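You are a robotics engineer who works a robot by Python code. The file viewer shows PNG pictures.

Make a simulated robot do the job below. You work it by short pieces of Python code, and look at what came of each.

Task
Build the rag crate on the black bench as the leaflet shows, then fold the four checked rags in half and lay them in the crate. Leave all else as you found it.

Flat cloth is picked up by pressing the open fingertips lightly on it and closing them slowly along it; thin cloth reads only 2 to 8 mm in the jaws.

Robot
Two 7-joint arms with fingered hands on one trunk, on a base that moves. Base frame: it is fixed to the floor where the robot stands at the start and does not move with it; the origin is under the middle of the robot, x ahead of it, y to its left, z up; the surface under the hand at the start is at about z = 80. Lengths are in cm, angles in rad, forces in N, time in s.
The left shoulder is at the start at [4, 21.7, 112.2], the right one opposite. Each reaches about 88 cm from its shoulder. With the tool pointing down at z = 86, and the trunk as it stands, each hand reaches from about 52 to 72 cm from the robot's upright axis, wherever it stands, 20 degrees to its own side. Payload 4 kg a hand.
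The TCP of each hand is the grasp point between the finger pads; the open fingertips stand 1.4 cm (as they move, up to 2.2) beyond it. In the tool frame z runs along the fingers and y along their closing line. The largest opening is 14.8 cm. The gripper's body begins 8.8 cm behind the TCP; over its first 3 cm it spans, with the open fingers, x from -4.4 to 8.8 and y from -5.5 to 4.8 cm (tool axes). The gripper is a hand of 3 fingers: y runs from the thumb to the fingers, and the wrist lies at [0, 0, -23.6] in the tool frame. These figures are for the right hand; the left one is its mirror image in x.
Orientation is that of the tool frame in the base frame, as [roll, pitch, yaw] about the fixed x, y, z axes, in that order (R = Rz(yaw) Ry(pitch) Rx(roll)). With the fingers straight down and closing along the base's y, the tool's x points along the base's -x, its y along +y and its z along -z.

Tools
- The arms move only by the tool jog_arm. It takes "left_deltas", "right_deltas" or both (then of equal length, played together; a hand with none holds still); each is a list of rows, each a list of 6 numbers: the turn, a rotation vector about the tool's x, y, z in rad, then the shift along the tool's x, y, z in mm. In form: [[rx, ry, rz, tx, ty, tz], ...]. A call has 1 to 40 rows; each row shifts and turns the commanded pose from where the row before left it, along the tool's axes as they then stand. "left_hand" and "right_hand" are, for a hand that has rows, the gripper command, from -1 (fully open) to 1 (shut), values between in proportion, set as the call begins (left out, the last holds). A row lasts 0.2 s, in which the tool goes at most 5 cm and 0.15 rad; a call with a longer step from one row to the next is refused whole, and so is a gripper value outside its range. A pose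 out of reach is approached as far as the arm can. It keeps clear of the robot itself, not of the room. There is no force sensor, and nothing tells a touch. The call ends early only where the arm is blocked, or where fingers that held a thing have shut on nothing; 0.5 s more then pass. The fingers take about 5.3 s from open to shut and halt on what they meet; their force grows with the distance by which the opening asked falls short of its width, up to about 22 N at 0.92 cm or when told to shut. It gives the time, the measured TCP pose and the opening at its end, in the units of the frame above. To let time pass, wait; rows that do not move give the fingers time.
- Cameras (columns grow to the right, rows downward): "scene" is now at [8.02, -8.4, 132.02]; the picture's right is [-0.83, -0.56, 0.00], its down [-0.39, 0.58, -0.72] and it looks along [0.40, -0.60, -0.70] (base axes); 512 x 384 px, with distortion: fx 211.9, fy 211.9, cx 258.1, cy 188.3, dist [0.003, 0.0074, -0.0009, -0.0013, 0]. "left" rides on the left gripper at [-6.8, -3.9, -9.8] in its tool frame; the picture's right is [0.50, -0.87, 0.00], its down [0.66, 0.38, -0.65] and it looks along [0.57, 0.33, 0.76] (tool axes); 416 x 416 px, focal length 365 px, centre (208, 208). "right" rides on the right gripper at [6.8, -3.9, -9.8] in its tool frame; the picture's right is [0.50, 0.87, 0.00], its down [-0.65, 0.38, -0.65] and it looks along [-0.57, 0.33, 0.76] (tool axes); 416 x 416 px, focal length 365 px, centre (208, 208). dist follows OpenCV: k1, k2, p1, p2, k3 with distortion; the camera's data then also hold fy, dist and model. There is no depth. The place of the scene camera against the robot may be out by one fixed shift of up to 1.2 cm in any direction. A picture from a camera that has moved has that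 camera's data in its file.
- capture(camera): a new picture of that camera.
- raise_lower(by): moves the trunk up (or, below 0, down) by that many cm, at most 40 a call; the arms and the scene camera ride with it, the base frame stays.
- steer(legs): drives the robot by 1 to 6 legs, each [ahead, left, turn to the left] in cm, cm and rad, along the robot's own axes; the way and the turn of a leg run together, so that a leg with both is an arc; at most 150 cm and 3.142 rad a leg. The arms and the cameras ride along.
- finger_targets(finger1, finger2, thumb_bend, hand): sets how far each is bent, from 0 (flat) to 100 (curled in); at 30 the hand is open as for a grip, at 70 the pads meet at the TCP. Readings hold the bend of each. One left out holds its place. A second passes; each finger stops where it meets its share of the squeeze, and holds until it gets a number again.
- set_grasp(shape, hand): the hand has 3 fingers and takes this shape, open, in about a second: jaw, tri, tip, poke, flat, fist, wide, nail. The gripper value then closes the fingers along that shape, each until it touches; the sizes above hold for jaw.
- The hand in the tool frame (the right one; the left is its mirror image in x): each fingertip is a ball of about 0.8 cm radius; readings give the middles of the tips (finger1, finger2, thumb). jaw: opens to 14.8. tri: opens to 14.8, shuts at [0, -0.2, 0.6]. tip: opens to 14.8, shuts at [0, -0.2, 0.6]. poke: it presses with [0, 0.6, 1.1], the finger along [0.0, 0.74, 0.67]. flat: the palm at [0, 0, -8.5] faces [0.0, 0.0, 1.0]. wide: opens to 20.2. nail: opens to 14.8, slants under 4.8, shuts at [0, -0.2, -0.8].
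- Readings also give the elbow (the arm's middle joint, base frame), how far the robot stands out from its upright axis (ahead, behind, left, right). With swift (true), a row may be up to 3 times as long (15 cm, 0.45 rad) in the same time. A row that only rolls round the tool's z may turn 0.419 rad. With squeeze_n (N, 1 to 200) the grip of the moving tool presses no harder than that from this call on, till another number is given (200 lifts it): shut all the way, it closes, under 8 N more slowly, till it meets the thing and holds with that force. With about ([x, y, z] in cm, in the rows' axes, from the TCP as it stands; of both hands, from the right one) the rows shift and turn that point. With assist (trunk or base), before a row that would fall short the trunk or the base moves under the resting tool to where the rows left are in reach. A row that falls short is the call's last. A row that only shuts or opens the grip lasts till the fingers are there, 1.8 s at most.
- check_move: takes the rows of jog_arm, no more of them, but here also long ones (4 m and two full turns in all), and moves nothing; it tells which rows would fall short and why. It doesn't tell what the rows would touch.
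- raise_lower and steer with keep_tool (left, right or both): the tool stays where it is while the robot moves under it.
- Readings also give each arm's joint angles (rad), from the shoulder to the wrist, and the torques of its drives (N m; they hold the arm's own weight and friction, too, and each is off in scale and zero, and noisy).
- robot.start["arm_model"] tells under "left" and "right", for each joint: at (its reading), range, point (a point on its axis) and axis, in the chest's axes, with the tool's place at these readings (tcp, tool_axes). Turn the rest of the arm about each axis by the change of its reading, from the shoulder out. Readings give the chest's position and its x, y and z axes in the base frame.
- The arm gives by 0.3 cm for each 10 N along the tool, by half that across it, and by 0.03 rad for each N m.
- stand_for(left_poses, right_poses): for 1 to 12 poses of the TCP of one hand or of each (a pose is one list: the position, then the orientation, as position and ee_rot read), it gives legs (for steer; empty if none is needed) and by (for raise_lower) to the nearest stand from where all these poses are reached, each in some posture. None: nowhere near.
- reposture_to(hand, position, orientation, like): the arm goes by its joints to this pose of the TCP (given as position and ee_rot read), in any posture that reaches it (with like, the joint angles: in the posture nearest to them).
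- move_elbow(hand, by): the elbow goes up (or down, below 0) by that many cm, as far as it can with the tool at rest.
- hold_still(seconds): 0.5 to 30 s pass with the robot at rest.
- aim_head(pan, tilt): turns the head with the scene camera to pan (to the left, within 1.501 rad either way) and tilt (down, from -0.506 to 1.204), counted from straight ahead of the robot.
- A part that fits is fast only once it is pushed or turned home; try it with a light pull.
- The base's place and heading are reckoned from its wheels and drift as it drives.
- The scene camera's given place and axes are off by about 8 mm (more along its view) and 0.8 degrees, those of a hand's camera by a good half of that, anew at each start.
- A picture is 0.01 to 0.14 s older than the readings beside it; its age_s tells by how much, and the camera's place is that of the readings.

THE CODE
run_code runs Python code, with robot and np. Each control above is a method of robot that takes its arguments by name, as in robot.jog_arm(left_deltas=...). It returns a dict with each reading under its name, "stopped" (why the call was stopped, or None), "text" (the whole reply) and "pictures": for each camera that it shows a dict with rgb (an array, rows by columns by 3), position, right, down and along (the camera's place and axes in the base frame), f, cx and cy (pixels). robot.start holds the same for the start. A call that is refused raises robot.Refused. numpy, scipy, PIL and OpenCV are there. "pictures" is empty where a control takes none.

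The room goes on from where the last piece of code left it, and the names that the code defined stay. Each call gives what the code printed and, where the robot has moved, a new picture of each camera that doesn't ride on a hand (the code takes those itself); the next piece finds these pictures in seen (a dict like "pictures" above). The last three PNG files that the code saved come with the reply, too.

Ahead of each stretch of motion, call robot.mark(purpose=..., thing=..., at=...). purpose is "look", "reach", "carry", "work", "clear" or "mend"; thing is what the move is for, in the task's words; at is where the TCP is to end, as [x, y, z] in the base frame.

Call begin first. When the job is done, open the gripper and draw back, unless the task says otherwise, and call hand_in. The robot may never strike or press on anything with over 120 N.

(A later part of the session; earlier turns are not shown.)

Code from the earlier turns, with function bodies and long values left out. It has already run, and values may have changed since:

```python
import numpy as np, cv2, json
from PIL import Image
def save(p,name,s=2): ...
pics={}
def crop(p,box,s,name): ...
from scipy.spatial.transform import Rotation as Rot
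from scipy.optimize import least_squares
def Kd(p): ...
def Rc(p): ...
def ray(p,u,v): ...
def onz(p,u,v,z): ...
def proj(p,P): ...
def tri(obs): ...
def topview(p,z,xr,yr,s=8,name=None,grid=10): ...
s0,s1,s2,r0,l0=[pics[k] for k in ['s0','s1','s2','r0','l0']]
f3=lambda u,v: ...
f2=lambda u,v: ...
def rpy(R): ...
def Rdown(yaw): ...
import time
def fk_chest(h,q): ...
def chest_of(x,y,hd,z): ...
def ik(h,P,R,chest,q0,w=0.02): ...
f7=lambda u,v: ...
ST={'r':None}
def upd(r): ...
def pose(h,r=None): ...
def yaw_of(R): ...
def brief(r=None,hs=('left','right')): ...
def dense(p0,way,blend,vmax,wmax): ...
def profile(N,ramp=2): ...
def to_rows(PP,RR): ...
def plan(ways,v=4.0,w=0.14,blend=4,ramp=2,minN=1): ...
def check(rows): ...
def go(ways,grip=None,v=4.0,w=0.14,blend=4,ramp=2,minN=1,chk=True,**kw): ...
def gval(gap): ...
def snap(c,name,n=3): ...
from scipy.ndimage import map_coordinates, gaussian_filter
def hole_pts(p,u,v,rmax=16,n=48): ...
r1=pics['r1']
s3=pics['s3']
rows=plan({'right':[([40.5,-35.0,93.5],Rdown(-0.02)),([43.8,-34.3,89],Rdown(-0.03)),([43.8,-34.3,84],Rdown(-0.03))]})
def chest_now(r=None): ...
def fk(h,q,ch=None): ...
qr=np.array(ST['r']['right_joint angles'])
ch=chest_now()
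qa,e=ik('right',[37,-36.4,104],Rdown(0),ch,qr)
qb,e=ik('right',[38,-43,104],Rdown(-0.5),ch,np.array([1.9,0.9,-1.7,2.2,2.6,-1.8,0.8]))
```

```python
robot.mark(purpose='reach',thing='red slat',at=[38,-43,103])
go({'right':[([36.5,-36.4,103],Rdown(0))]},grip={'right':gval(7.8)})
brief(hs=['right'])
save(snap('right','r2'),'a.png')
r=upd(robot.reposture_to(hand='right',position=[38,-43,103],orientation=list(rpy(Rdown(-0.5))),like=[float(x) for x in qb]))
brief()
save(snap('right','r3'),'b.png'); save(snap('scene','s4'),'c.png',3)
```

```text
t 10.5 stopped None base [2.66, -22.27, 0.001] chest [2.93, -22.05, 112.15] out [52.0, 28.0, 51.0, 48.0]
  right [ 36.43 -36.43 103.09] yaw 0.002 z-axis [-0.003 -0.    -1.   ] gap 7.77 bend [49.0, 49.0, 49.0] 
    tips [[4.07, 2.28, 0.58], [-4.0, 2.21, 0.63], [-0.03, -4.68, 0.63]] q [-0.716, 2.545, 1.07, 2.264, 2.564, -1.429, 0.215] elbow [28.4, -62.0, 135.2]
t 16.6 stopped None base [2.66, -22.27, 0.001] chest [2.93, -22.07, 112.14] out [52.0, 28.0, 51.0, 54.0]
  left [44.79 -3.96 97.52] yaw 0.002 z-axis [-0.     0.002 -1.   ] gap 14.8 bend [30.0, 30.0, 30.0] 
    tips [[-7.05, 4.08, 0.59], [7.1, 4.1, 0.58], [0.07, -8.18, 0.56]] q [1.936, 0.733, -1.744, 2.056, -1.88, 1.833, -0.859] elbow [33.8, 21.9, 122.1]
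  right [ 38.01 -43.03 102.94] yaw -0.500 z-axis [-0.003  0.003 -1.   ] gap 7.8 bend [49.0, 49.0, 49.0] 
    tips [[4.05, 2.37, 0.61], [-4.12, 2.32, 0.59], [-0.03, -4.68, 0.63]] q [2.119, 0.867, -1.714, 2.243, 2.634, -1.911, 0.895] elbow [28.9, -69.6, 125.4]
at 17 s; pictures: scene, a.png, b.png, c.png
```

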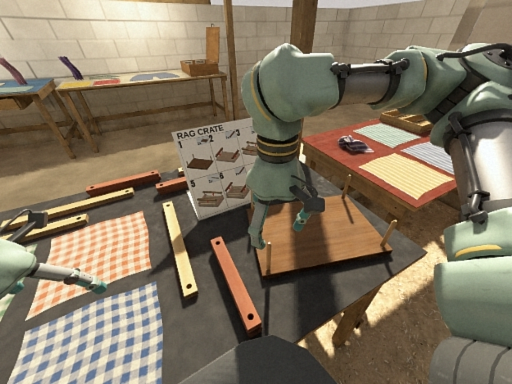

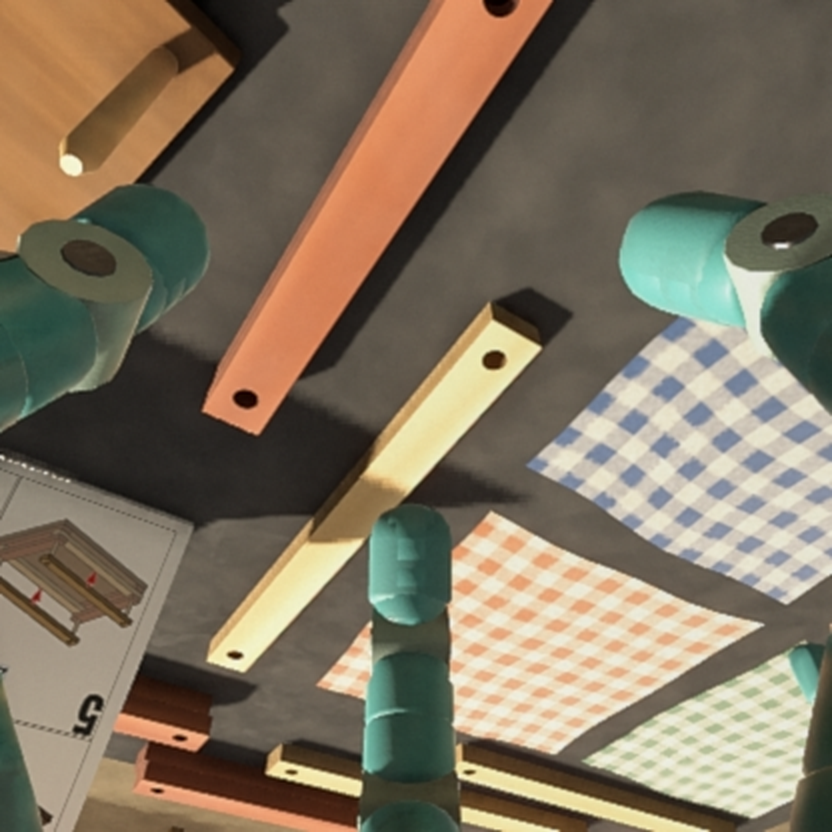

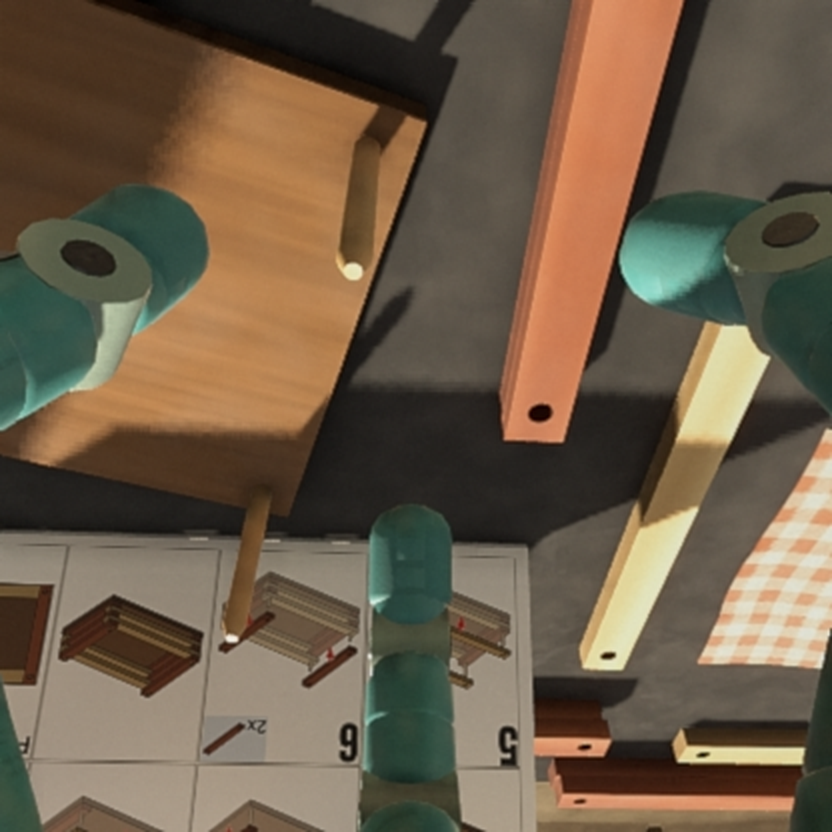

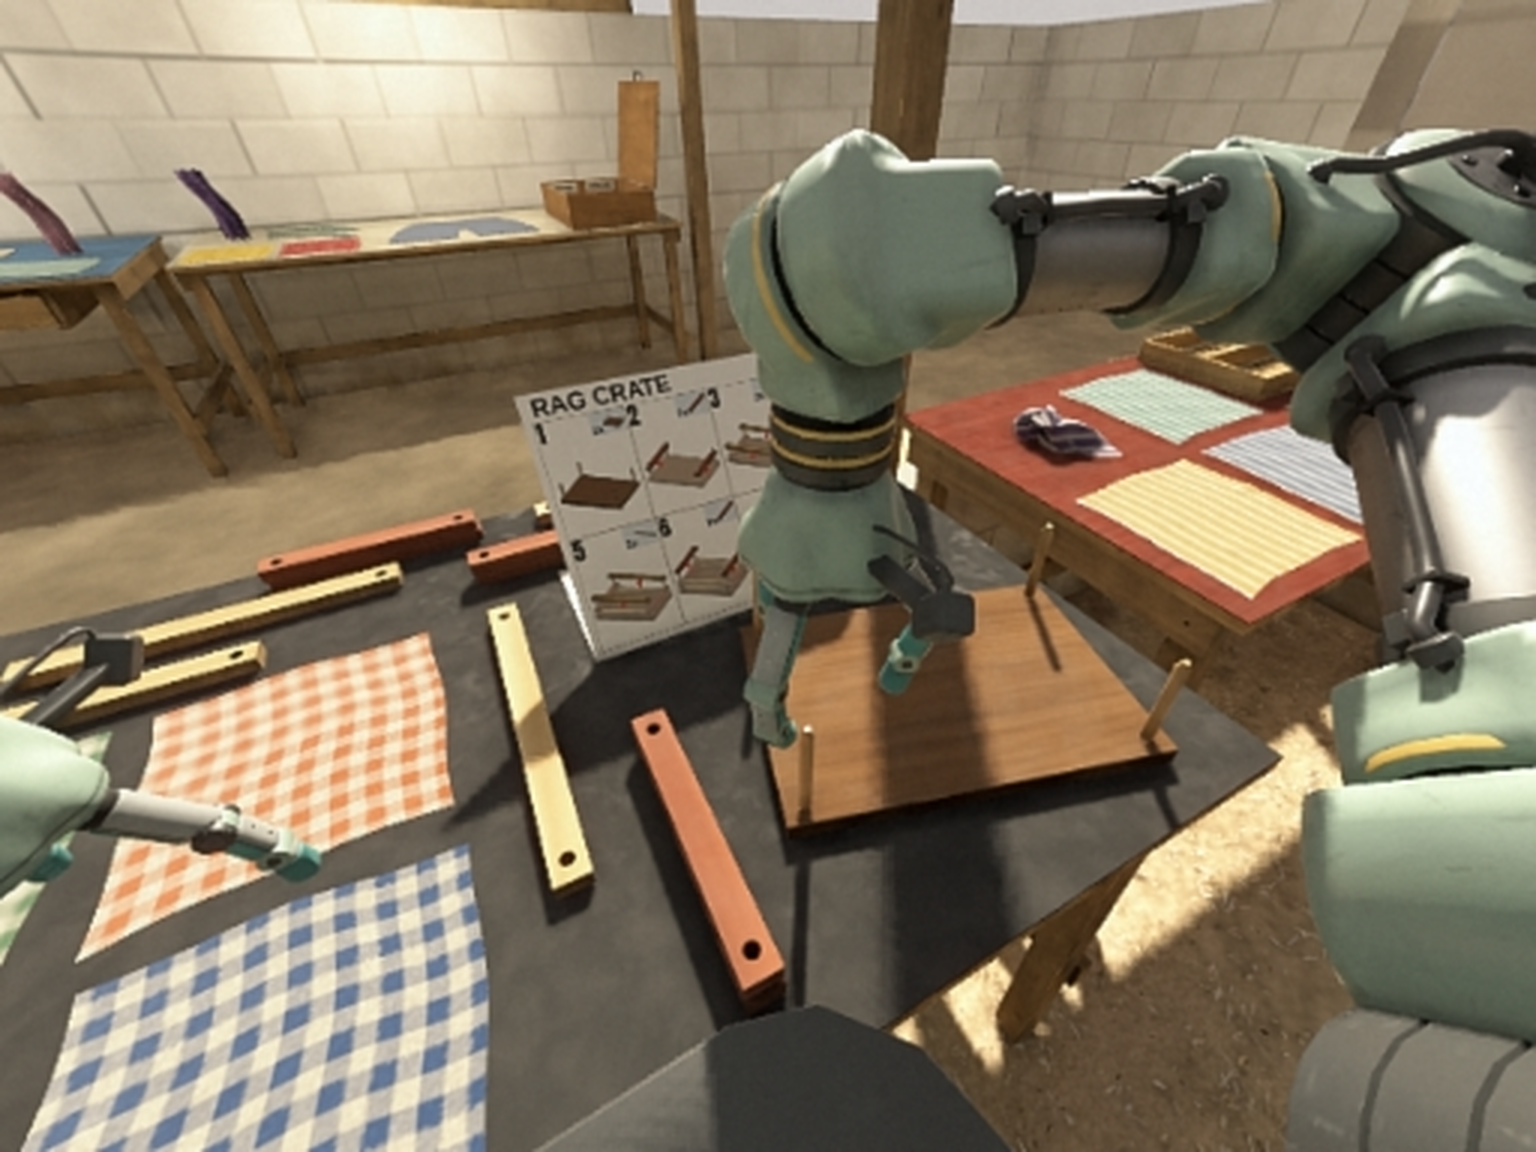

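```python
robot.mark(purpose='reach',thing='red slat',at=[43.9,-34.6,83.5])
go({'right':[([42.5,-35.8,97],Rdown(-0.15)),([43.9,-34.6,89.5],Rdown(-0.04))]})
brief(hs=['right'])
save(snap('right','r4'),'a.png'); save(snap('scene','s5'),'c.png',3)
```

```text
t 18.6 stopped None base [2.65, -22.27, 0.001] chest [2.98, -22.04, 112.14] out [52.0, 28.0, 51.0, 46.0]
  right [ 43.95 -34.63  89.49] yaw -0.039 z-axis [-0.    -0.006 -1.   ] gap 7.8 bend [49.0, 49.0, 49.0] 
    tips [[4.05, 2.37, 0.61], [-4.12, 2.32, 0.59], [-0.03, -4.68, 0.63]] q [1.667, 0.604, -1.658, 2.096, 2.192, -1.824, 0.531] elbow [38.2, -61.9, 115.0]
at 19 s; pictures: scene, a.png, c.png
```

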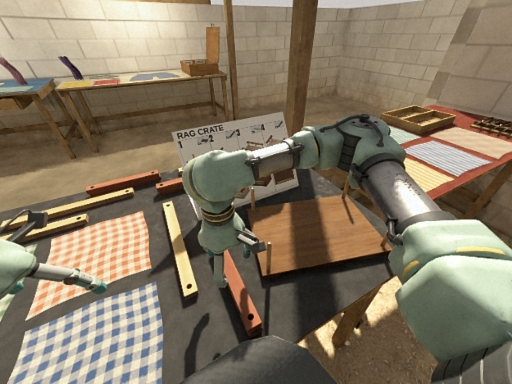

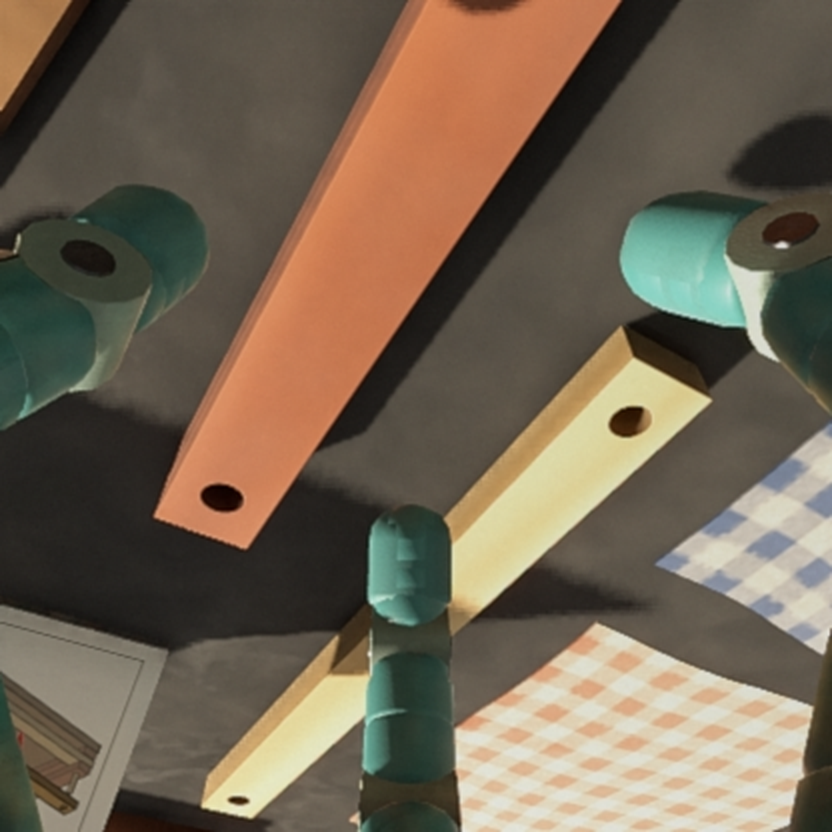

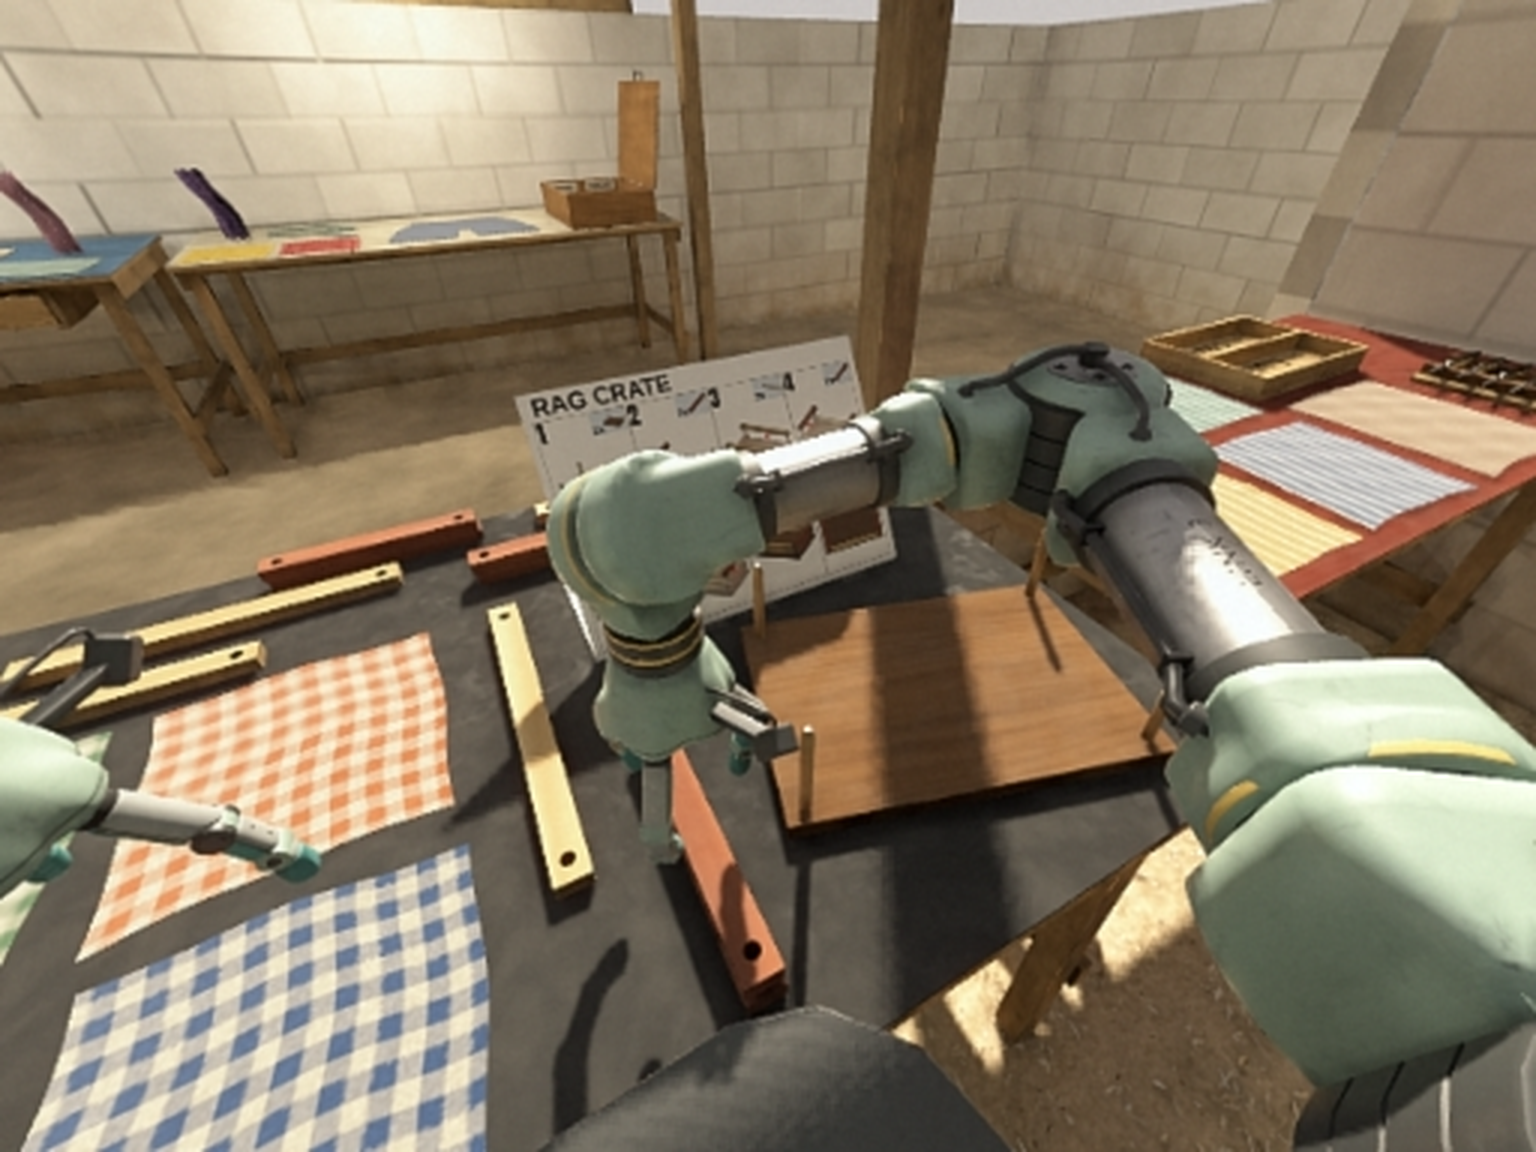

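```python
CAL={'right':np.zeros(6),'left':np.zeros(6),'scene':np.zeros(6)}
def corr(p,c=None,d=None):
    c=CAL[p.get('cam','right')] if c is None else c
    R=Rc(p); pos=np.array(p['position'])+R@c[:3]; R=R@Rot.from_rotvec(c[3:]).as_matrix()
    if d is not None: pos=pos+d[:3]; R=Rot.from_rotvec(d[3:]).as_matrix()@R
    q=dict(p); q.update(position=pos,right=R[:,0],down=R[:,1],along=R[:,2]); return q
for k in ('s0','s1','s2'): pics[k]['cam']='scene'
pics['r0']['cam']='right'; pics['l0']['cam']='left'
def blob(p,u,v,rm,dark=True):
    q=dict(p); 
    if not dark: q['rgb']=255-p['rgb']
    return hole_pts(q,u,v,rm)[1][0]
obs={'Afar':{'r1':(208,519,10),'r2':(245,399,9),'r3':(540,412,9),'r4':(222,497,14)},
'Ynear':{'r1':(492,473,10),'r2':(494,359,9),'r4':(630,421,14)},
'Yfar':{'r1':(211,755,6),'r2':(235,655,6),'r3':(608,656,6),'r4':(239,800,7)},
'NL':{'r2':(71,164,-8),'r3':(352,270,-8)},
'C':{'r2':(180,738,0),'r3':(585,747,0)},'B':{'r2':(157,790,0),'r3':(580,801,0)},'Y3':{'r2':(291,772,0),'r3':(703,755,0)},
'blue':{'r1':(531,571,0),'r2':(527,465,0),'r4':(656,564,0)},
'of':{'r1':(302,777,0),'r2':(316,684,0),'r3':(698,663,0)},'on':{'r1':(490,615,0),'r2':(491,512,0),'r4':(597,623,0)},
'leaf':{'r1':(160,627,0),'r2':(194,525,0),'r3':(528,546,0),'r4':(168,651,0)},
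'board':{'r1':(180,167,0),'r2':(234,69,0),'r3':(426,122,0)}}
O={}
for n,d in obs.items():
    for k,(u,v,rm) in d.items():
        uv=f2(u,v)
        if rm: uv=blob(pics[k],*uv,abs(rm),rm>0)
        O[n,k]=(np.array(uv),0.3 if rm else 0.7)
names=list(obs); views=['r1','r2','r3','r4']
X0=np.array([tri([(pics[k],*O[n,k][0]) for k in obs[n]])[0] for n in names])
def res(x):
    c=x[:6]; D=x[6:30].reshape(4,6); X=x[30:].reshape(-1,3); out=[c[:3]/0.3,c[3:]/0.006,(D[:,:3]/0.04).ravel(),(D[:,3:]/0.0015).ravel()]
    C={k:corr(pics[k],c,D[i]) for i,k in enumerate(views)}
    for (n,k),(uv,s) in O.items(): out.append((proj(C[k],X[names.index(n)])[0]-uv)/s)
    return np.concatenate(out)
s=least_squares(res,np.r_[np.zeros(30),X0.ravel()],x_scale='jac')
cov=np.linalg.inv(s.jac.T@s.jac); sd=np.sqrt(np.diag(cov))
print(s.cost,s.x[:6],sd[:6]); print(s.x[6:30].reshape(4,6))
for i,n in enumerate(names): print(n,X0[i],s.x[30+3*i:33+3*i],sd[30+3*i:33+3*i])
print(s.fun[30:].round(1))
cal1=s.x[:6].copy()
p=corr(pics['r1'],cal1); print('Anear',onz(p,249.63,46.06,s.x[32]))
# fingertips
im=np.array(Image.fromarray(pics['r4']['rgb']).resize((1248,1248),Image.LANCZOS))
P,R=pics['r4']['tool']
for c,col in [(np.zeros(6),(255,0,0)),(cal1,(255,255,0))]:
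    p=corr(pics['r4'],c)
    for t in ST['r']['right_fingertips']:
        X=P+R@t; a=X-p['position']; dist=np.linalg.norm(a); a/=dist; e1=np.cross(a,[0,0,1]); e1/=np.linalg.norm(e1); e2=np.cross(a,e1)
        for uv in proj(p,[X+0.8*(np.cos(w)*e1+np.sin(w)*e2) for w in np.linspace(0,6.28,60)]): cv2.circle(im,tuple(((uv+.5)*3).astype(int)),1,col,-1)
Image.fromarray(im).save('a.png')
```

```text
4.892379147464739 [-0.115 -0.149 -0.122 -0.002  0.004 -0.001] [0.131 0.234 0.254 0.004 0.004 0.005]
[[ 0.002  0.008  0.002  0.    -0.    -0.   ]
 [ 0.008  0.004  0.008  0.    -0.     0.001]
 [-0.005  0.007 -0.002  0.     0.    -0.   ]
 [-0.005 -0.019 -0.008 -0.001  0.    -0.   ]]
Afar [ 55.203 -35.887  83.263] [ 54.966 -35.916  83.411] [0.289 0.203 0.368]
Ynear [ 47.301 -25.378  81.933] [ 47.317 -25.276  81.74 ] [0.208 0.217 0.354]
Yfar [ 81.255 -26.815  81.739] [ 81.376 -26.653  81.69 ] [0.493 0.33  0.439]
NL [ 42.271 -45.     91.41 ] [ 41.942 -44.977  91.799] [0.347 0.16  0.508]
C [ 91.971 -27.203  83.969] [ 91.726 -27.051  84.14 ] [3.846 0.991 1.815]
B [101.863 -26.019  84.442] [101.845 -25.777  84.533] [4.964 1.183 1.988]
Y3 [ 96.841 -15.175  82.358] [ 96.626 -14.984  82.543] [4.636 1.915 2.132]
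blue [ 53.897 -18.259  80.374] [ 54.028 -17.99   80.124] [0.353 0.362 0.459]
of [ 84.98  -18.258  80.05 ] [ 84.822 -18.104  80.186] [1.114 0.559 0.699]
on [ 58.668 -17.733  80.275] [ 58.787 -17.488  80.081] [0.438 0.396 0.486]
leaf [ 69.721 -34.402  80.374] [ 69.49  -34.37   80.514] [0.543 0.269 0.477]
board [ 40.962 -42.417  81.027] [ 40.744 -42.424  81.348] [0.27  0.16  0.537]
[ 0.3 -0.3  0.  -0.1  0.2  0.1 -0.3  0.2  0.   0.1 -0.   0.1 -0.  -0.1  0.  -0.3  0.  -0.1 -0.   0.2  0.   0.2 -0.   0.1 -0.  -0.2  0.  -0.1  0.
  0.1 -0.   0.1 -0.  -0.1  0.  -0.1  0.   0.1 -0.6 -0.1  0.2  0.4  0.3 -0.2 -0.4  0.   0.6  0.4 -0.3 -0.3  0.1  0.1  0.3 -0.3 -0.3  0.2 -0.1  1.8
 -0.2 -0.2 -0.3 -0.2  0.3 -1.   0.1 -0.1 -0.4  0.   0.3  0. ]
Anear [ 32.892 -34.983  83.411]
at 19 s; pictures: a.png
```

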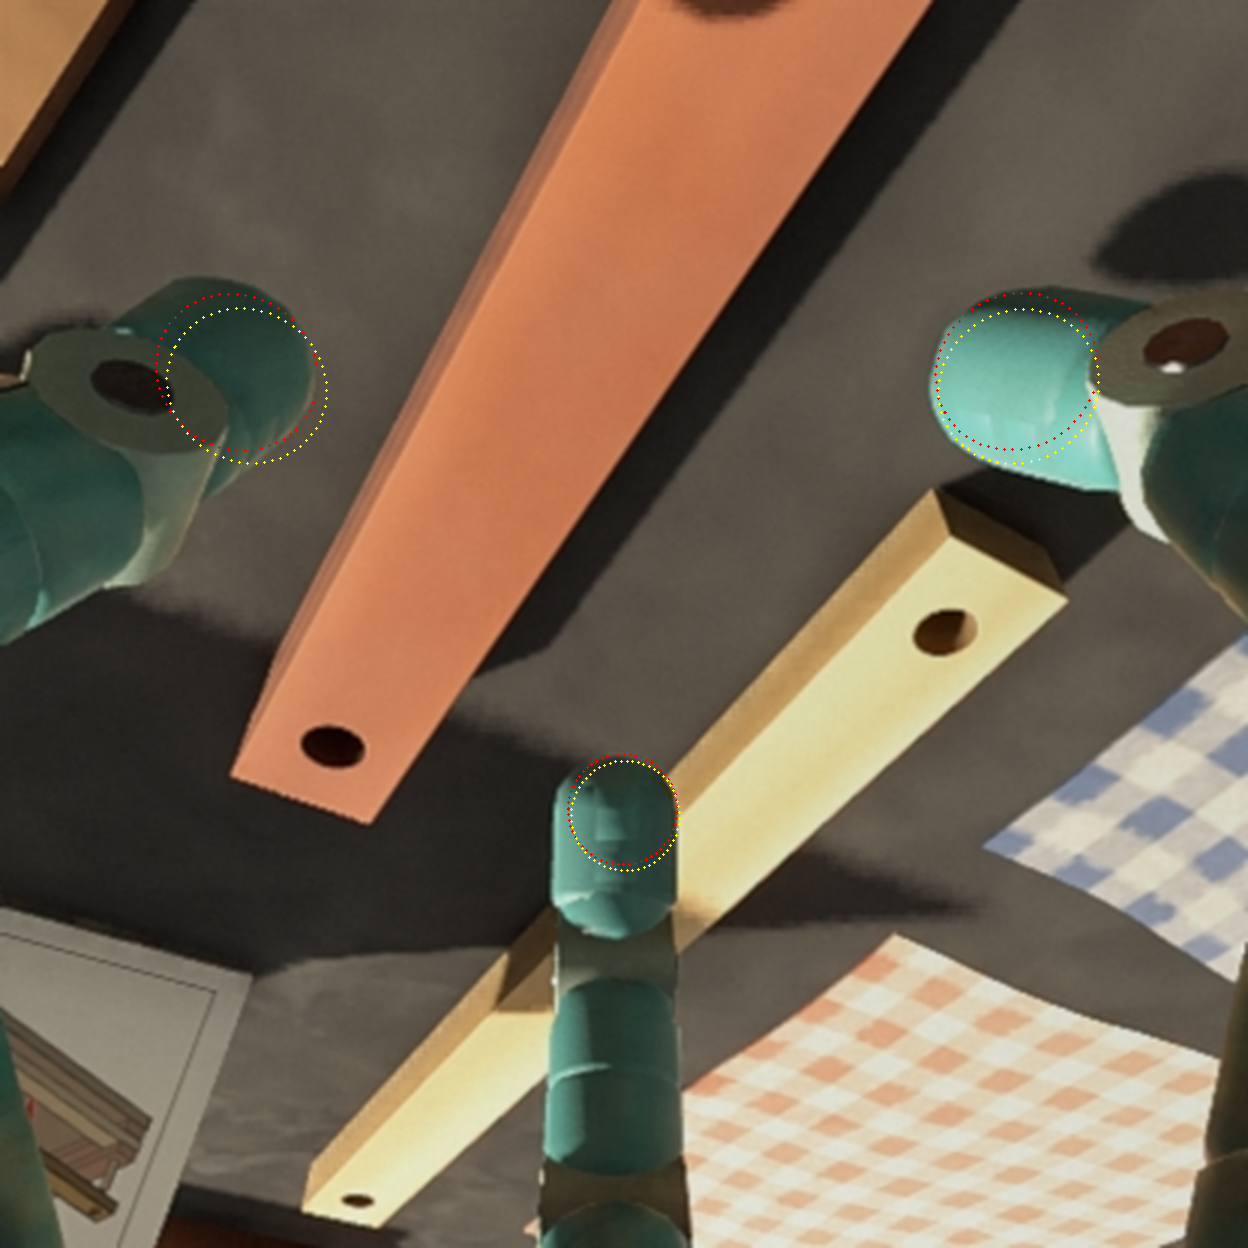

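```python
def Rz(a): c,s=np.cos(a),np.sin(a); return np.array([[c,-s,0],[s,c,0],[0,0,1.]])
def seg(a,b,n,m=0.03):
    t=np.linspace(m,1-m,n)[:,None]; a=np.array(a,float); b=np.array(b,float); return a+(b-a)*t,np.tile((b-a)/np.linalg.norm(b-a),(n,1))
def circ(c,r,n,ccw=True):
    w=np.linspace(0,2*np.pi,n,endpoint=False); P=np.stack([c[0]+r*np.cos(w),c[1]+r*np.sin(w),np.full(n,c[2])],1); T=np.stack([-np.sin(w),np.cos(w),0*w],1)
    return P,(T if ccw else -T)
def cat(l): return np.concatenate([a for a,b in l]),np.concatenate([b for a,b in l])
def slat_local(V,kind,parts='eh'):   # top face z=0, ccw = bright on the left seen from above
    S=V['S'+kind]; L=S/2+V['end']; W=V['W']/2; l=[]; n=int(V0S[kind]*1.2)
    if 'e' in parts: l+=[seg([-L,-W,0],[L,-W,0],n),seg([L,-W,0],[L,W,0],8,0.15),seg([L,W,0],[-L,W,0],n),seg([-L,W,0],[-L,-W,0],8,0.15)]
    if 'h' in parts: l+=[circ([S/2,0,0],V['rh'],16,False),circ([-S/2,0,0],V['rh'],16,False)]
    return cat(l)
V0S={'r':22,'y':34}
def tf(PT,R,t): return PT[0]@R.T+t,PT[1]@R.T
def slat_feat(name,kind,zf,parts='eh'):
    return lambda V,c: tf(slat_local(V,kind,parts),Rz(V[name+'a']),np.array([V[name+'x'],V[name+'y'],zf(V)]))
SG={'NL':(-1,1),'FL':(1,1),'NR':(-1,-1),'FR':(1,-1)}
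def pin(V,n,b='b',z=None): return np.array([V[b+'x'],V[b+'y'],V['zp'] if z is None else z])+Rz(V[b+'a'])@[SG[n][0]*V['Sr']/2,SG[n][1]*V['Sy']/2,0]
def board_feat(b='b',which='0123'):
    def f(V,c):
        L=V['Sr']/2+V['bm']; W=V['Sy']/2+V['bm2']; e=[seg([-L,-W,0],[L,-W,0],26),seg([L,-W,0],[L,W,0],36),seg([L,W,0],[-L,W,0],26),seg([-L,W,0],[-L,-W,0],36)]
        return tf(cat([e[int(i)] for i in which]),Rz(V[b+'a']),np.array([V[b+'x'],V[b+'y'],V['zb']]))
    return f
def tip_feat(n,b='b'): return lambda V,c: circ(pin(V,n,b),V['rt'],12)
def side_feat(n,z0,b='b'):
    def f(V,c):
        A=pin(V,n,b); d=(A-c['position'])*[1,1,0]; D=np.linalg.norm(d); d/=D; e=np.array([-d[1],d[0],0]); l=[]
        for sg in (1,-1):
            B=A+sg*V['rp']*e; l.append(seg([B[0],B[1],z0],[B[0],B[1],V['zp']-1.3],10))
        return cat(l)
    return f
def fmask(p):
    if 'mask' not in p:
        a=p['rgb'].astype(int); m=((a[...,1]-a[...,0]>12)&(a[...,2]-a[...,0]>2)).astype(np.uint8)
        m=cv2.morphologyEx(m,cv2.MORPH_OPEN,np.ones((3,3),np.uint8)); m=cv2.morphologyEx(m,cv2.MORPH_CLOSE,np.ones((31,31),np.uint8)) if p['cam']!='scene' else m
        p['mask']=cv2.dilate(m,np.ones((7,7) if p['cam']!='scene' else (3,3),np.uint8))>0
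        p['sm']=[gaussian_filter(p['rgb'][...,k].astype(float),0.6) for k in range(3)]
    return p['mask']
def find_edges(p,uv,nrm,rng,pol,thr=3.0):
    m=fmask(p); H,W=m.shape; ss=np.arange(-rng-1,rng+1.01,0.1)
    ok=(uv[:,0]>3)&(uv[:,0]<W-4)&(uv[:,1]>3)&(uv[:,1]<H-4)
    ok[ok]&=~m[uv[ok,1].round().astype(int),uv[ok,0].round().astype(int)]
    off=np.zeros(len(uv)); idx=np.where(ok)[0]
    if len(idx)==0: return off,ok
    X=uv[idx,0,None]+nrm[idx,0,None]*ss; Y=uv[idx,1,None]+nrm[idx,1,None]*ss
    G=np.stack([np.gradient(map_coordinates(ch,[Y,X],order=3,mode='nearest'),0.1,axis=1) for ch in p['sm']],-1)
    g=np.linalg.norm(G,axis=2)/1.732
    if pol: g=g*(np.sign(G.sum(2))==pol)
    for j,i in enumerate(idx):
        gg=g[j]; pk=np.where((gg[1:-1]>=gg[:-2])&(gg[1:-1]>gg[2:])&(gg[1:-1]>thr)&(np.abs(ss[1:-1])<=rng))[0]+1
        if len(pk)==0: ok[i]=False; continue
        k=pk[np.argmax(np.minimum(gg[pk],25)*np.exp(-0.5*(ss[pk]/rng)**2))]; off[i]=ss[k]
    return off,ok
def camV(k,V):
    p=pics[k]; cn=p['cam'][0]
    c=np.array([V.get('c%s%d'%(cn,i),0.) for i in range(6)]); d=np.array([V.get('%s_%d'%(k,i),0.) for i in range(6)])
    return corr(p,c,d)
def fit(V,feats,prior,rngs=(4,2.5,1.5,1.5),sig=0.5,extra=None,verbose=True,jit=(0.04,0.0015)):
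    V=dict(V); prior=dict(prior); ks=sorted(set(f[0] for f in feats))
    if jit:
        for k in ks:
            for i in range(6): V['%s_%d'%(k,i)]=0.; prior['%s_%d'%(k,i)]=(0.,jit[0] if i<3 else jit[1])
    fr=list(prior); mu=np.array([prior[n][0] if prior[n][0] is not None else V[n] for n in fr]); sg=np.array([prior[n][1] for n in fr])
    for rng in rngs:
        C={k:camV(k,V) for k in ks}; M=[]
        for f in feats:
            k,fn,pol=f[:3]; P,T=fn(V,C[k]); uv=proj(C[k],P); t=proj(C[k],P+0.01*T)-uv; t/=np.linalg.norm(t,axis=1)[:,None]+1e-12
            n=np.stack([t[:,1],-t[:,0]],1)   # left of the tangent as seen from above
            off,ok=find_edges(pics[k],uv,n,rng*(0.6 if pics[k]['cam']=='scene' else 1),pol)
            if len(f)>3 and f[3] is not None: ok&=f[3](P,uv)
            M.append((k,fn,ok,(uv+n*off[:,None])[ok],n[ok]))
        def raw(x):
            W=dict(V); W.update(zip(fr,x)); C={k:camV(k,W) for k in ks}
            return np.concatenate([((proj(C[k],fn(W,C[k])[0][ok])-tg)*n).sum(1) for k,fn,ok,tg,n in M if ok.any()]),W
        x=np.array([V[n] for n in fr]); sc=max(0.4,rng/4)
        def rs(x):
            r,W=raw(x); r=np.sign(r)*sc*np.sqrt(np.log1p((r/sc)**2))/sig
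            return np.concatenate([r,(x-mu)/sg]+([extra(W)] if extra else []))
        s=least_squares(rs,x,x_scale=sg,max_nfev=12); V.update(zip(fr,s.x))
    r=raw(s.x)[0]; sd=dict(zip(fr,np.sqrt(np.diag(np.linalg.inv(s.jac.T@s.jac)))))
    if verbose:
        print('n',len(r),'med|r| %.2f'%np.median(np.abs(r)),'out>1: %d'%(np.abs(r)>1).sum())
        print('  '.join('%s=%.4f(%.4f)'%(n,V[n],sd[n]) for n in fr if '_' not in n))
    V['M']=M; V['sd']=sd; V['feats']=feats
    return V
def draw(V,k,s=3,name=None,box=None,feats=None):
    p=pics[k]; im=np.array(Image.fromarray(p['rgb']).resize((p['rgb'].shape[1]*s,p['rgb'].shape[0]*s),Image.BICUBIC)); c=camV(k,V)
    for f in (feats or V['feats']):
        if f[0]==k:
            for uv in proj(c,f[1](V,c)[0]):
                if abs(uv).max()<2000: cv2.circle(im,tuple(((uv+.5)*s-.5).round().astype(int)),1,(0,255,255),-1)
    if box: im=im[box[1]*s:box[3]*s,box[0]*s:box[2]*s]
    if name: Image.fromarray(im).save(name)
    return im
V=dict(Sr=22.1,Sy=34.1,end=2.0,W=3.2,rh=0.72,T=1.7,zt=80.0,zb=81.35,zp=91.8,rt=0.3,rp=0.55,bm=2.0,bm2=2.0,
       Ax=43.93,Ay=-35.45,Aa=-0.042,Yx=64.35,Yy=-25.96,Ya=-0.0405)
for i in range(6): V['cr%d'%i]=cal1[i]
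p=corr(pics['r3'],cal1); NLp=onz(p,*f2(352,270),91.8); FLp=onz(p,*f2(231,638),91.8); print(NLp,FLp,np.linalg.norm(FLp-NLp))
a=np.arctan2(*(FLp-NLp)[1::-1]); c=(NLp+FLp)/2+Rz(a)@[0,-17.05,0]; V.update(bx=c[0],by=c[1],ba=a); print(c,a)
fA=slat_feat('A','r',lambda V:V['zt']+2*V['T']); fY=slat_feat('Y','y',lambda V:V['zt']+V['T'])
feats=[(k,f,1) for k in views for f in (fA,fY,board_feat())]+[('r2',tip_feat('NL'),1),('r3',tip_feat('NL'),1),('r3',tip_feat('FL'),1)]+[(k,side_feat(n,82.5),0) for k,n in [('r1','NL'),('r2','NL'),('r3','NL'),('r3','FL')]]
V['feats']=feats
Image.fromarray(np.vstack([np.hstack([draw(V,k,2) for k in views[:2]]),np.hstack([draw(V,k,2) for k in views[2:]])])).save('a.png')
```

```text
[ 41.921 -44.976  91.8  ] [ 63.35  -51.799  91.8  ] 22.48996588440918
[ 47.462 -64.634  91.8  ] -0.30827148504071045
at 19 s; pictures: a.png
```

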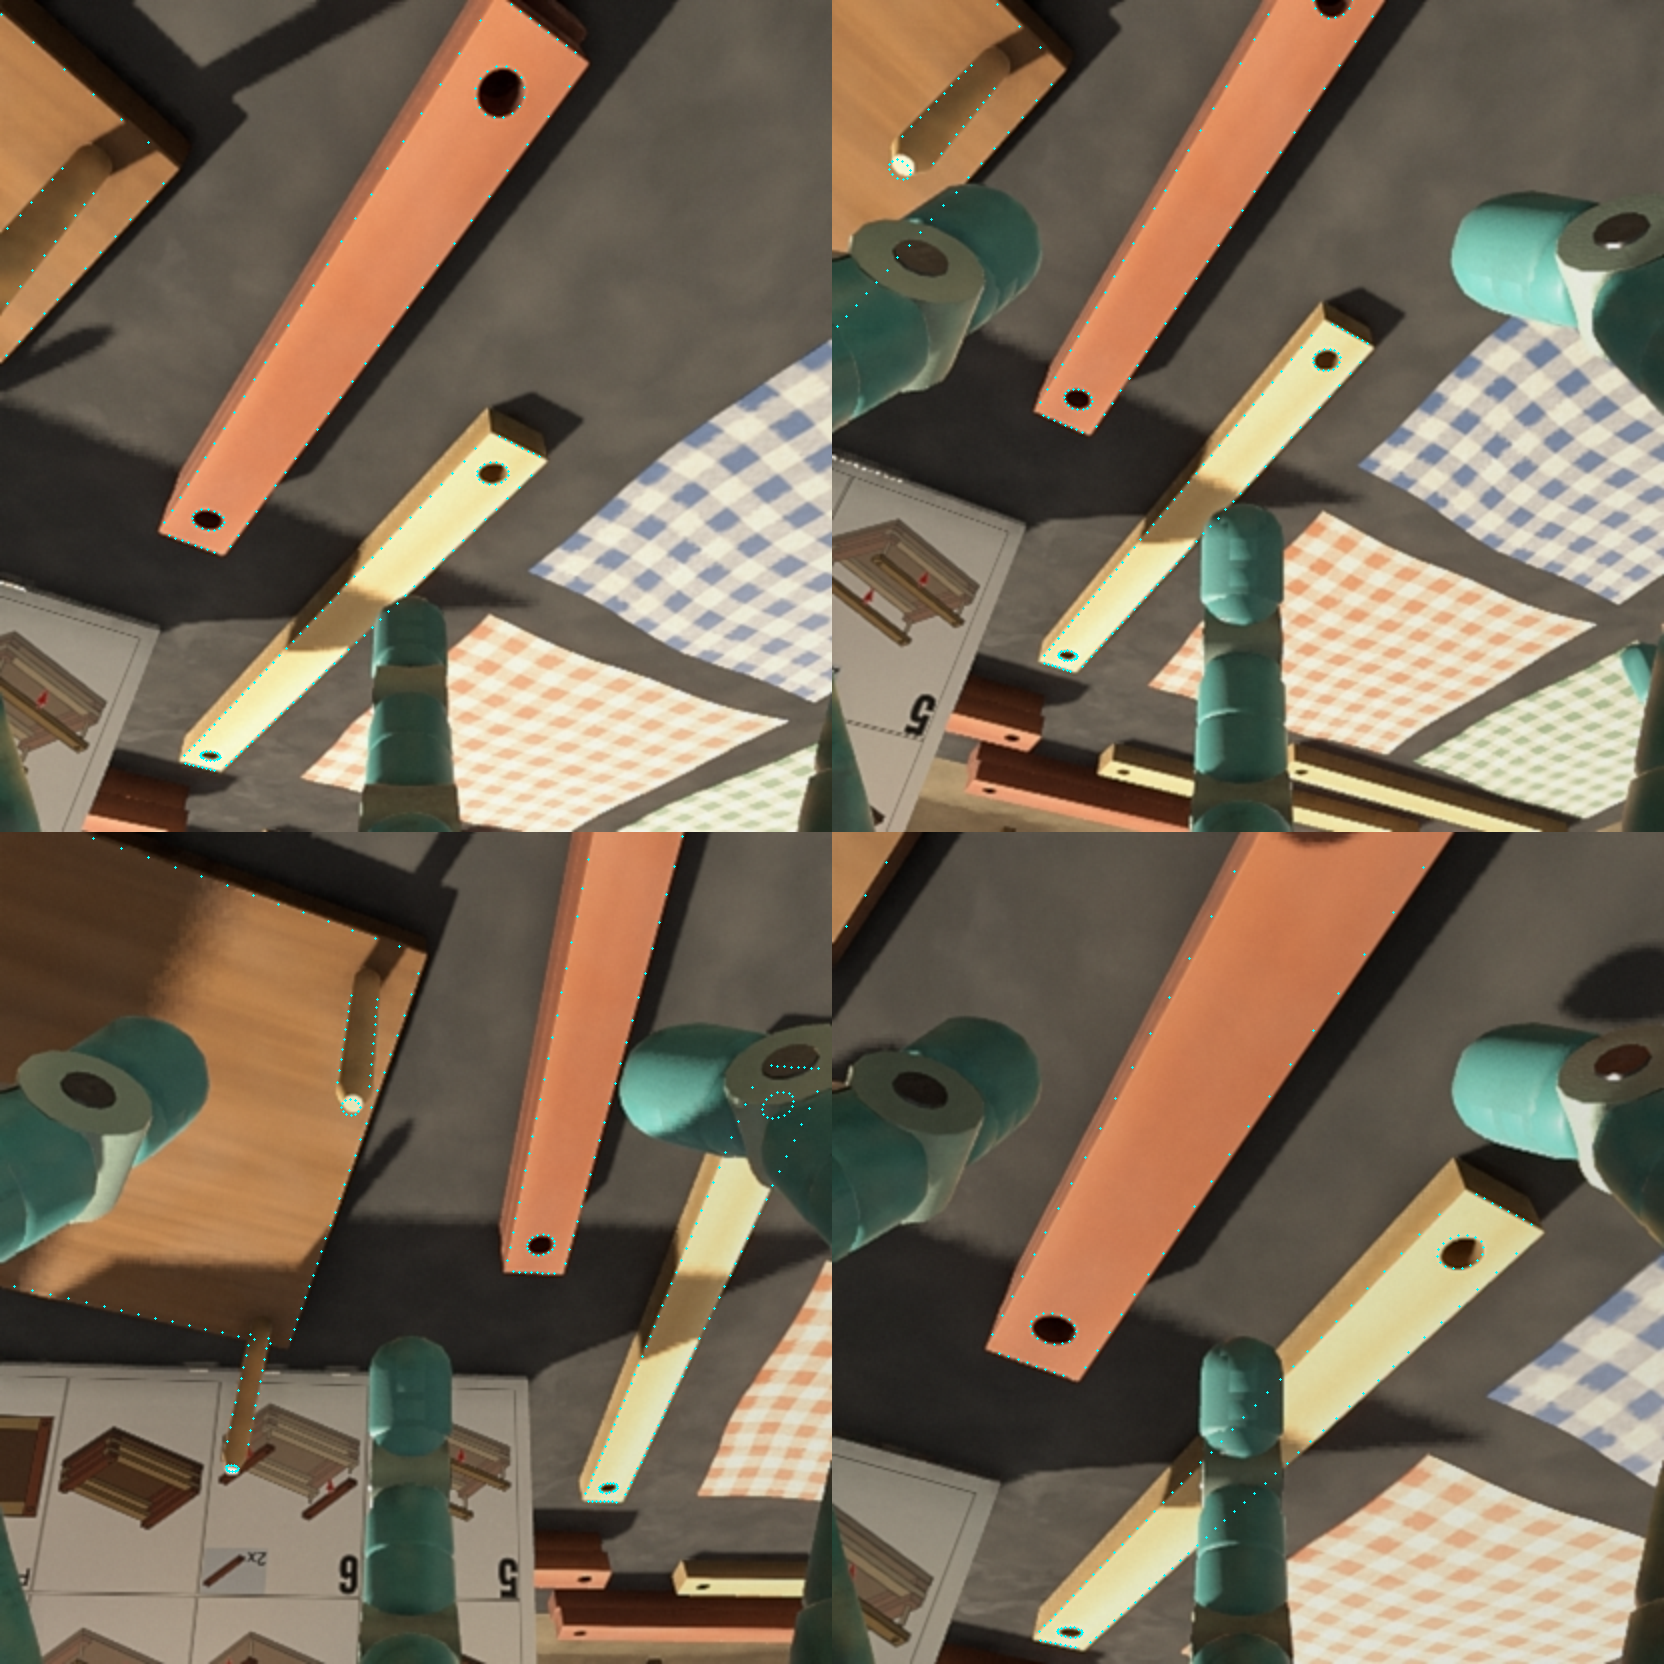

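```python
V['zp']=92.1
prior={n:(None,0.5) for n in 'Sr Sy end W T zt zb zp bm bm2 Ax Ay Yx Yy bx by'.split()}
prior.update({n:(None,0.1) for n in 'rh rt rp Aa Ya ba'.split()})
prior.update({'cr%d'%i:(0.,0.25 if i<3 else 0.006) for i in range(6)})
t0=time.time(); V=fit(V,feats,prior,rngs=(5,3,2,1.5)); print(time.time()-t0)
print([[round(V['%s_%d'%(k,i)],4) for i in range(6)] for k in views])
print([pin(V,n) for n in SG])
Image.fromarray(np.hstack([draw(V,k,3) for k in ['r3']])).save('a.png')
```

```text
n 938 med|r| 0.10 out>1: 7
Sr=22.0689(0.0747)  Sy=33.9692(0.1334)  end=2.0227(0.0112)  W=3.2415(0.0116)  T=1.6364(0.0553)  zt=80.0230(0.2154)  zb=81.8331(0.1993)  zp=92.0460(0.1927)  bm=1.9240(0.0181)  bm2=2.0190(0.0117)  Ax=43.9519(0.1138)  Ay=-35.4370(0.1151)  Yx=64.2487(0.1680)  Yy=-25.9831(0.1767)  bx=47.0938(0.1529)  by=-64.4465(0.1502)  rh=0.6451(0.0050)  rt=0.3130(0.0068)  rp=0.5796(0.0046)  Aa=-0.0420(0.0040)  Ya=-0.0399(0.0042)  ba=-0.3091(0.0041)  cr0=-0.1361(0.0931)  cr1=-0.2195(0.1483)  cr2=-0.0342(0.1586)  cr3=-0.0018(0.0014)  cr4=0.0049(0.0027)  cr5=-0.0018(0.0033)
9.941478490829468
[[np.float64(0.0087), np.float64(-0.0044), np.float64(-0.0105), np.float64(0.0004), np.float64(-0.0006), np.float64(0.0002)], [np.float64(0.0055), np.float64(0.014), np.float64(0.0118), np.float64(-0.0004), np.float64(-0.0001), np.float64(0.0008)], [np.float64(-0.005), np.float64(0.0143), np.float64(0.0178), np.float64(0.0013), np.float64(0.0004), np.float64(-0.0011)], [np.float64(-0.0063), np.float64(-0.0251), np.float64(-0.022), np.float64(-0.0008), np.float64(-0.0002), np.float64(0.0004)]]
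[array([ 41.748, -44.91 ,  92.046]), array([ 62.771, -51.623,  92.046]), array([ 31.416, -77.27 ,  92.046]), array([ 52.44 , -83.983,  92.046])]
at 19 s; pictures: a.png
```

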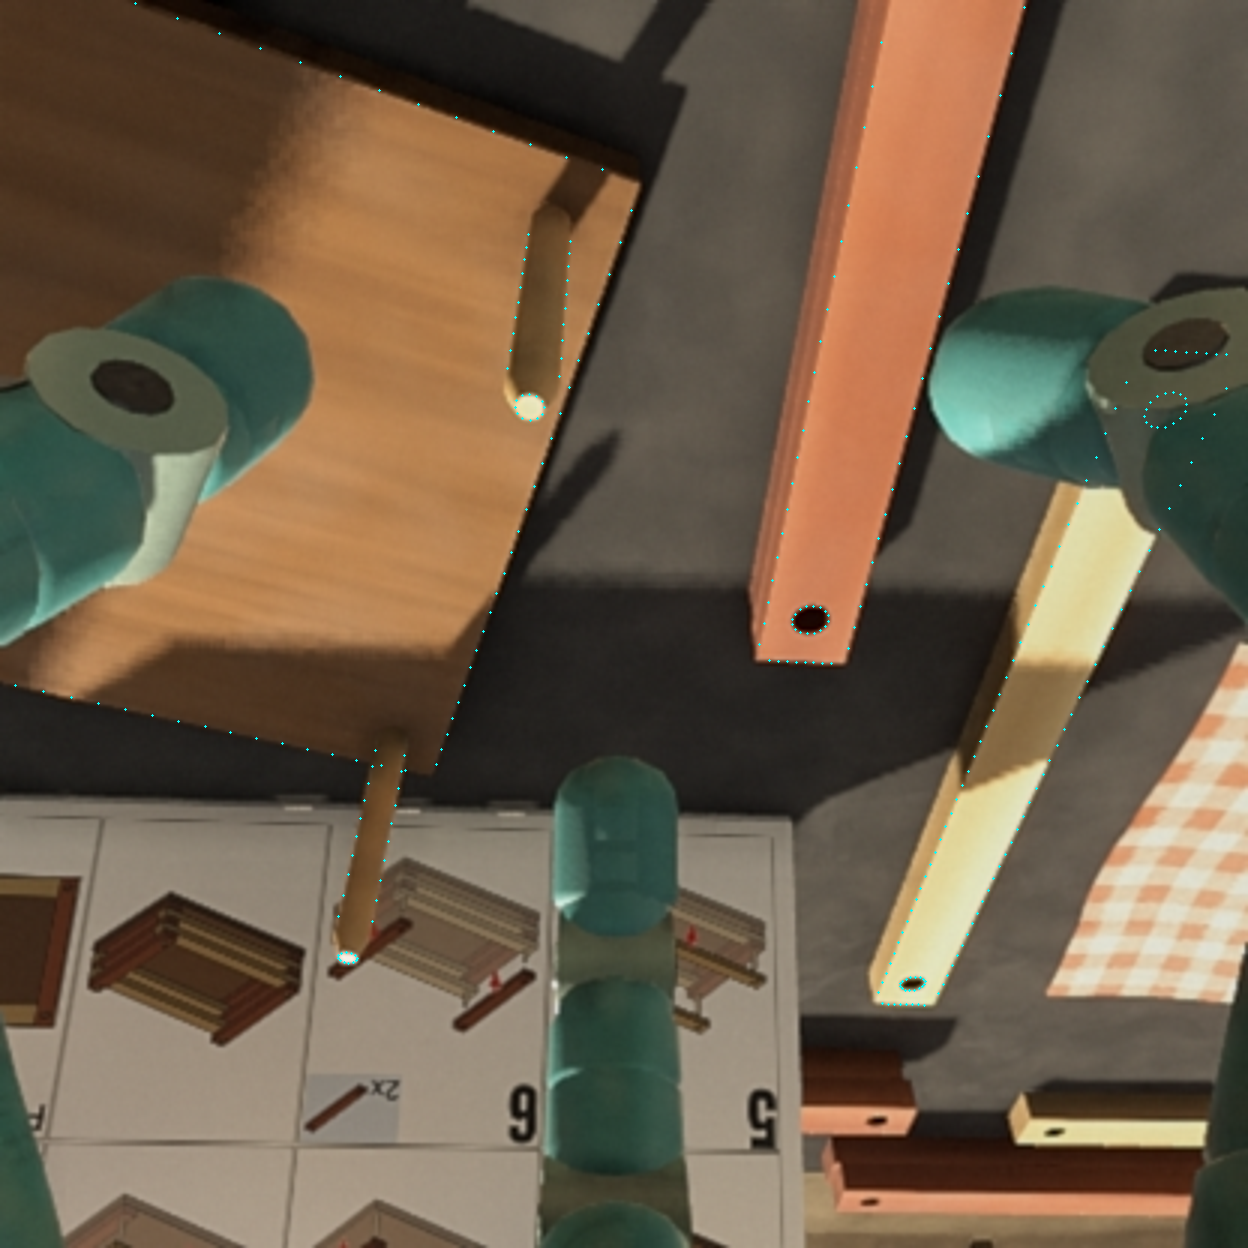

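```python
CAL['right']=np.array([V['cr%d'%i] for i in range(6)])
def grasp_pose(x,y,a,ztop): return np.array([x,y,ztop])+Rz(a)@[0,0.8,0],Rdown(a)
def grip(h,val,n=1,**kw):
    return upd(robot.jog_arm(**{h+'_deltas':[[0,0,0,0,0,0]]*n,h+'_hand':val},**kw))
g=grasp_pose(V['Ax'],V['Ay'],V['Aa'],83.33)
go({'right':[g]},v=2.5); brief(hs=['right'])
snap('right','r5')
grip('right',1.0); brief(hs=['right'])
snap('right','r6')
Image.fromarray(np.hstack([draw(V,k,2,feats=[(k,fA,1),(k,fY,1)]) for k in ['r5','r6']])).save('a.png')
```

```text
t 20.0 stopped None base [2.66, -22.27, 0.001] chest [2.99, -22.04, 112.14] out [52.0, 28.0, 51.0, 46.0]
  right [ 43.96 -34.62  83.4 ] yaw -0.041 z-axis [ 0.002  0.004 -1.   ] gap 7.8 bend [49.0, 49.0, 49.0] 
    tips [[4.05, 2.37, 0.61], [-4.12, 2.32, 0.59], [-0.03, -4.68, 0.63]] q [1.522, 0.606, -1.681, 2.086, 2.009, -1.768, 0.508] elbow [38.2, -62.0, 110.3]
t 22.8 stopped None base [2.66, -22.27, 0.001] chest [2.99, -22.04, 112.14] out [52.0, 28.0, 51.0, 46.0]
  right [ 44.04 -34.61  83.35] yaw -0.041 z-axis [ 0.002  0.004 -1.   ] gap 3.6 bend [69.0, 71.0, 58.0] 
    tips [[0.96, 1.22, 0.05], [-0.39, 1.19, 0.08], [0.01, -3.01, 0.62]] q [1.52, 0.604, -1.681, 2.082, 2.009, -1.768, 0.504] elbow [38.2, -62.0, 110.3]
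at 23 s; pictures: scene, a.png
```

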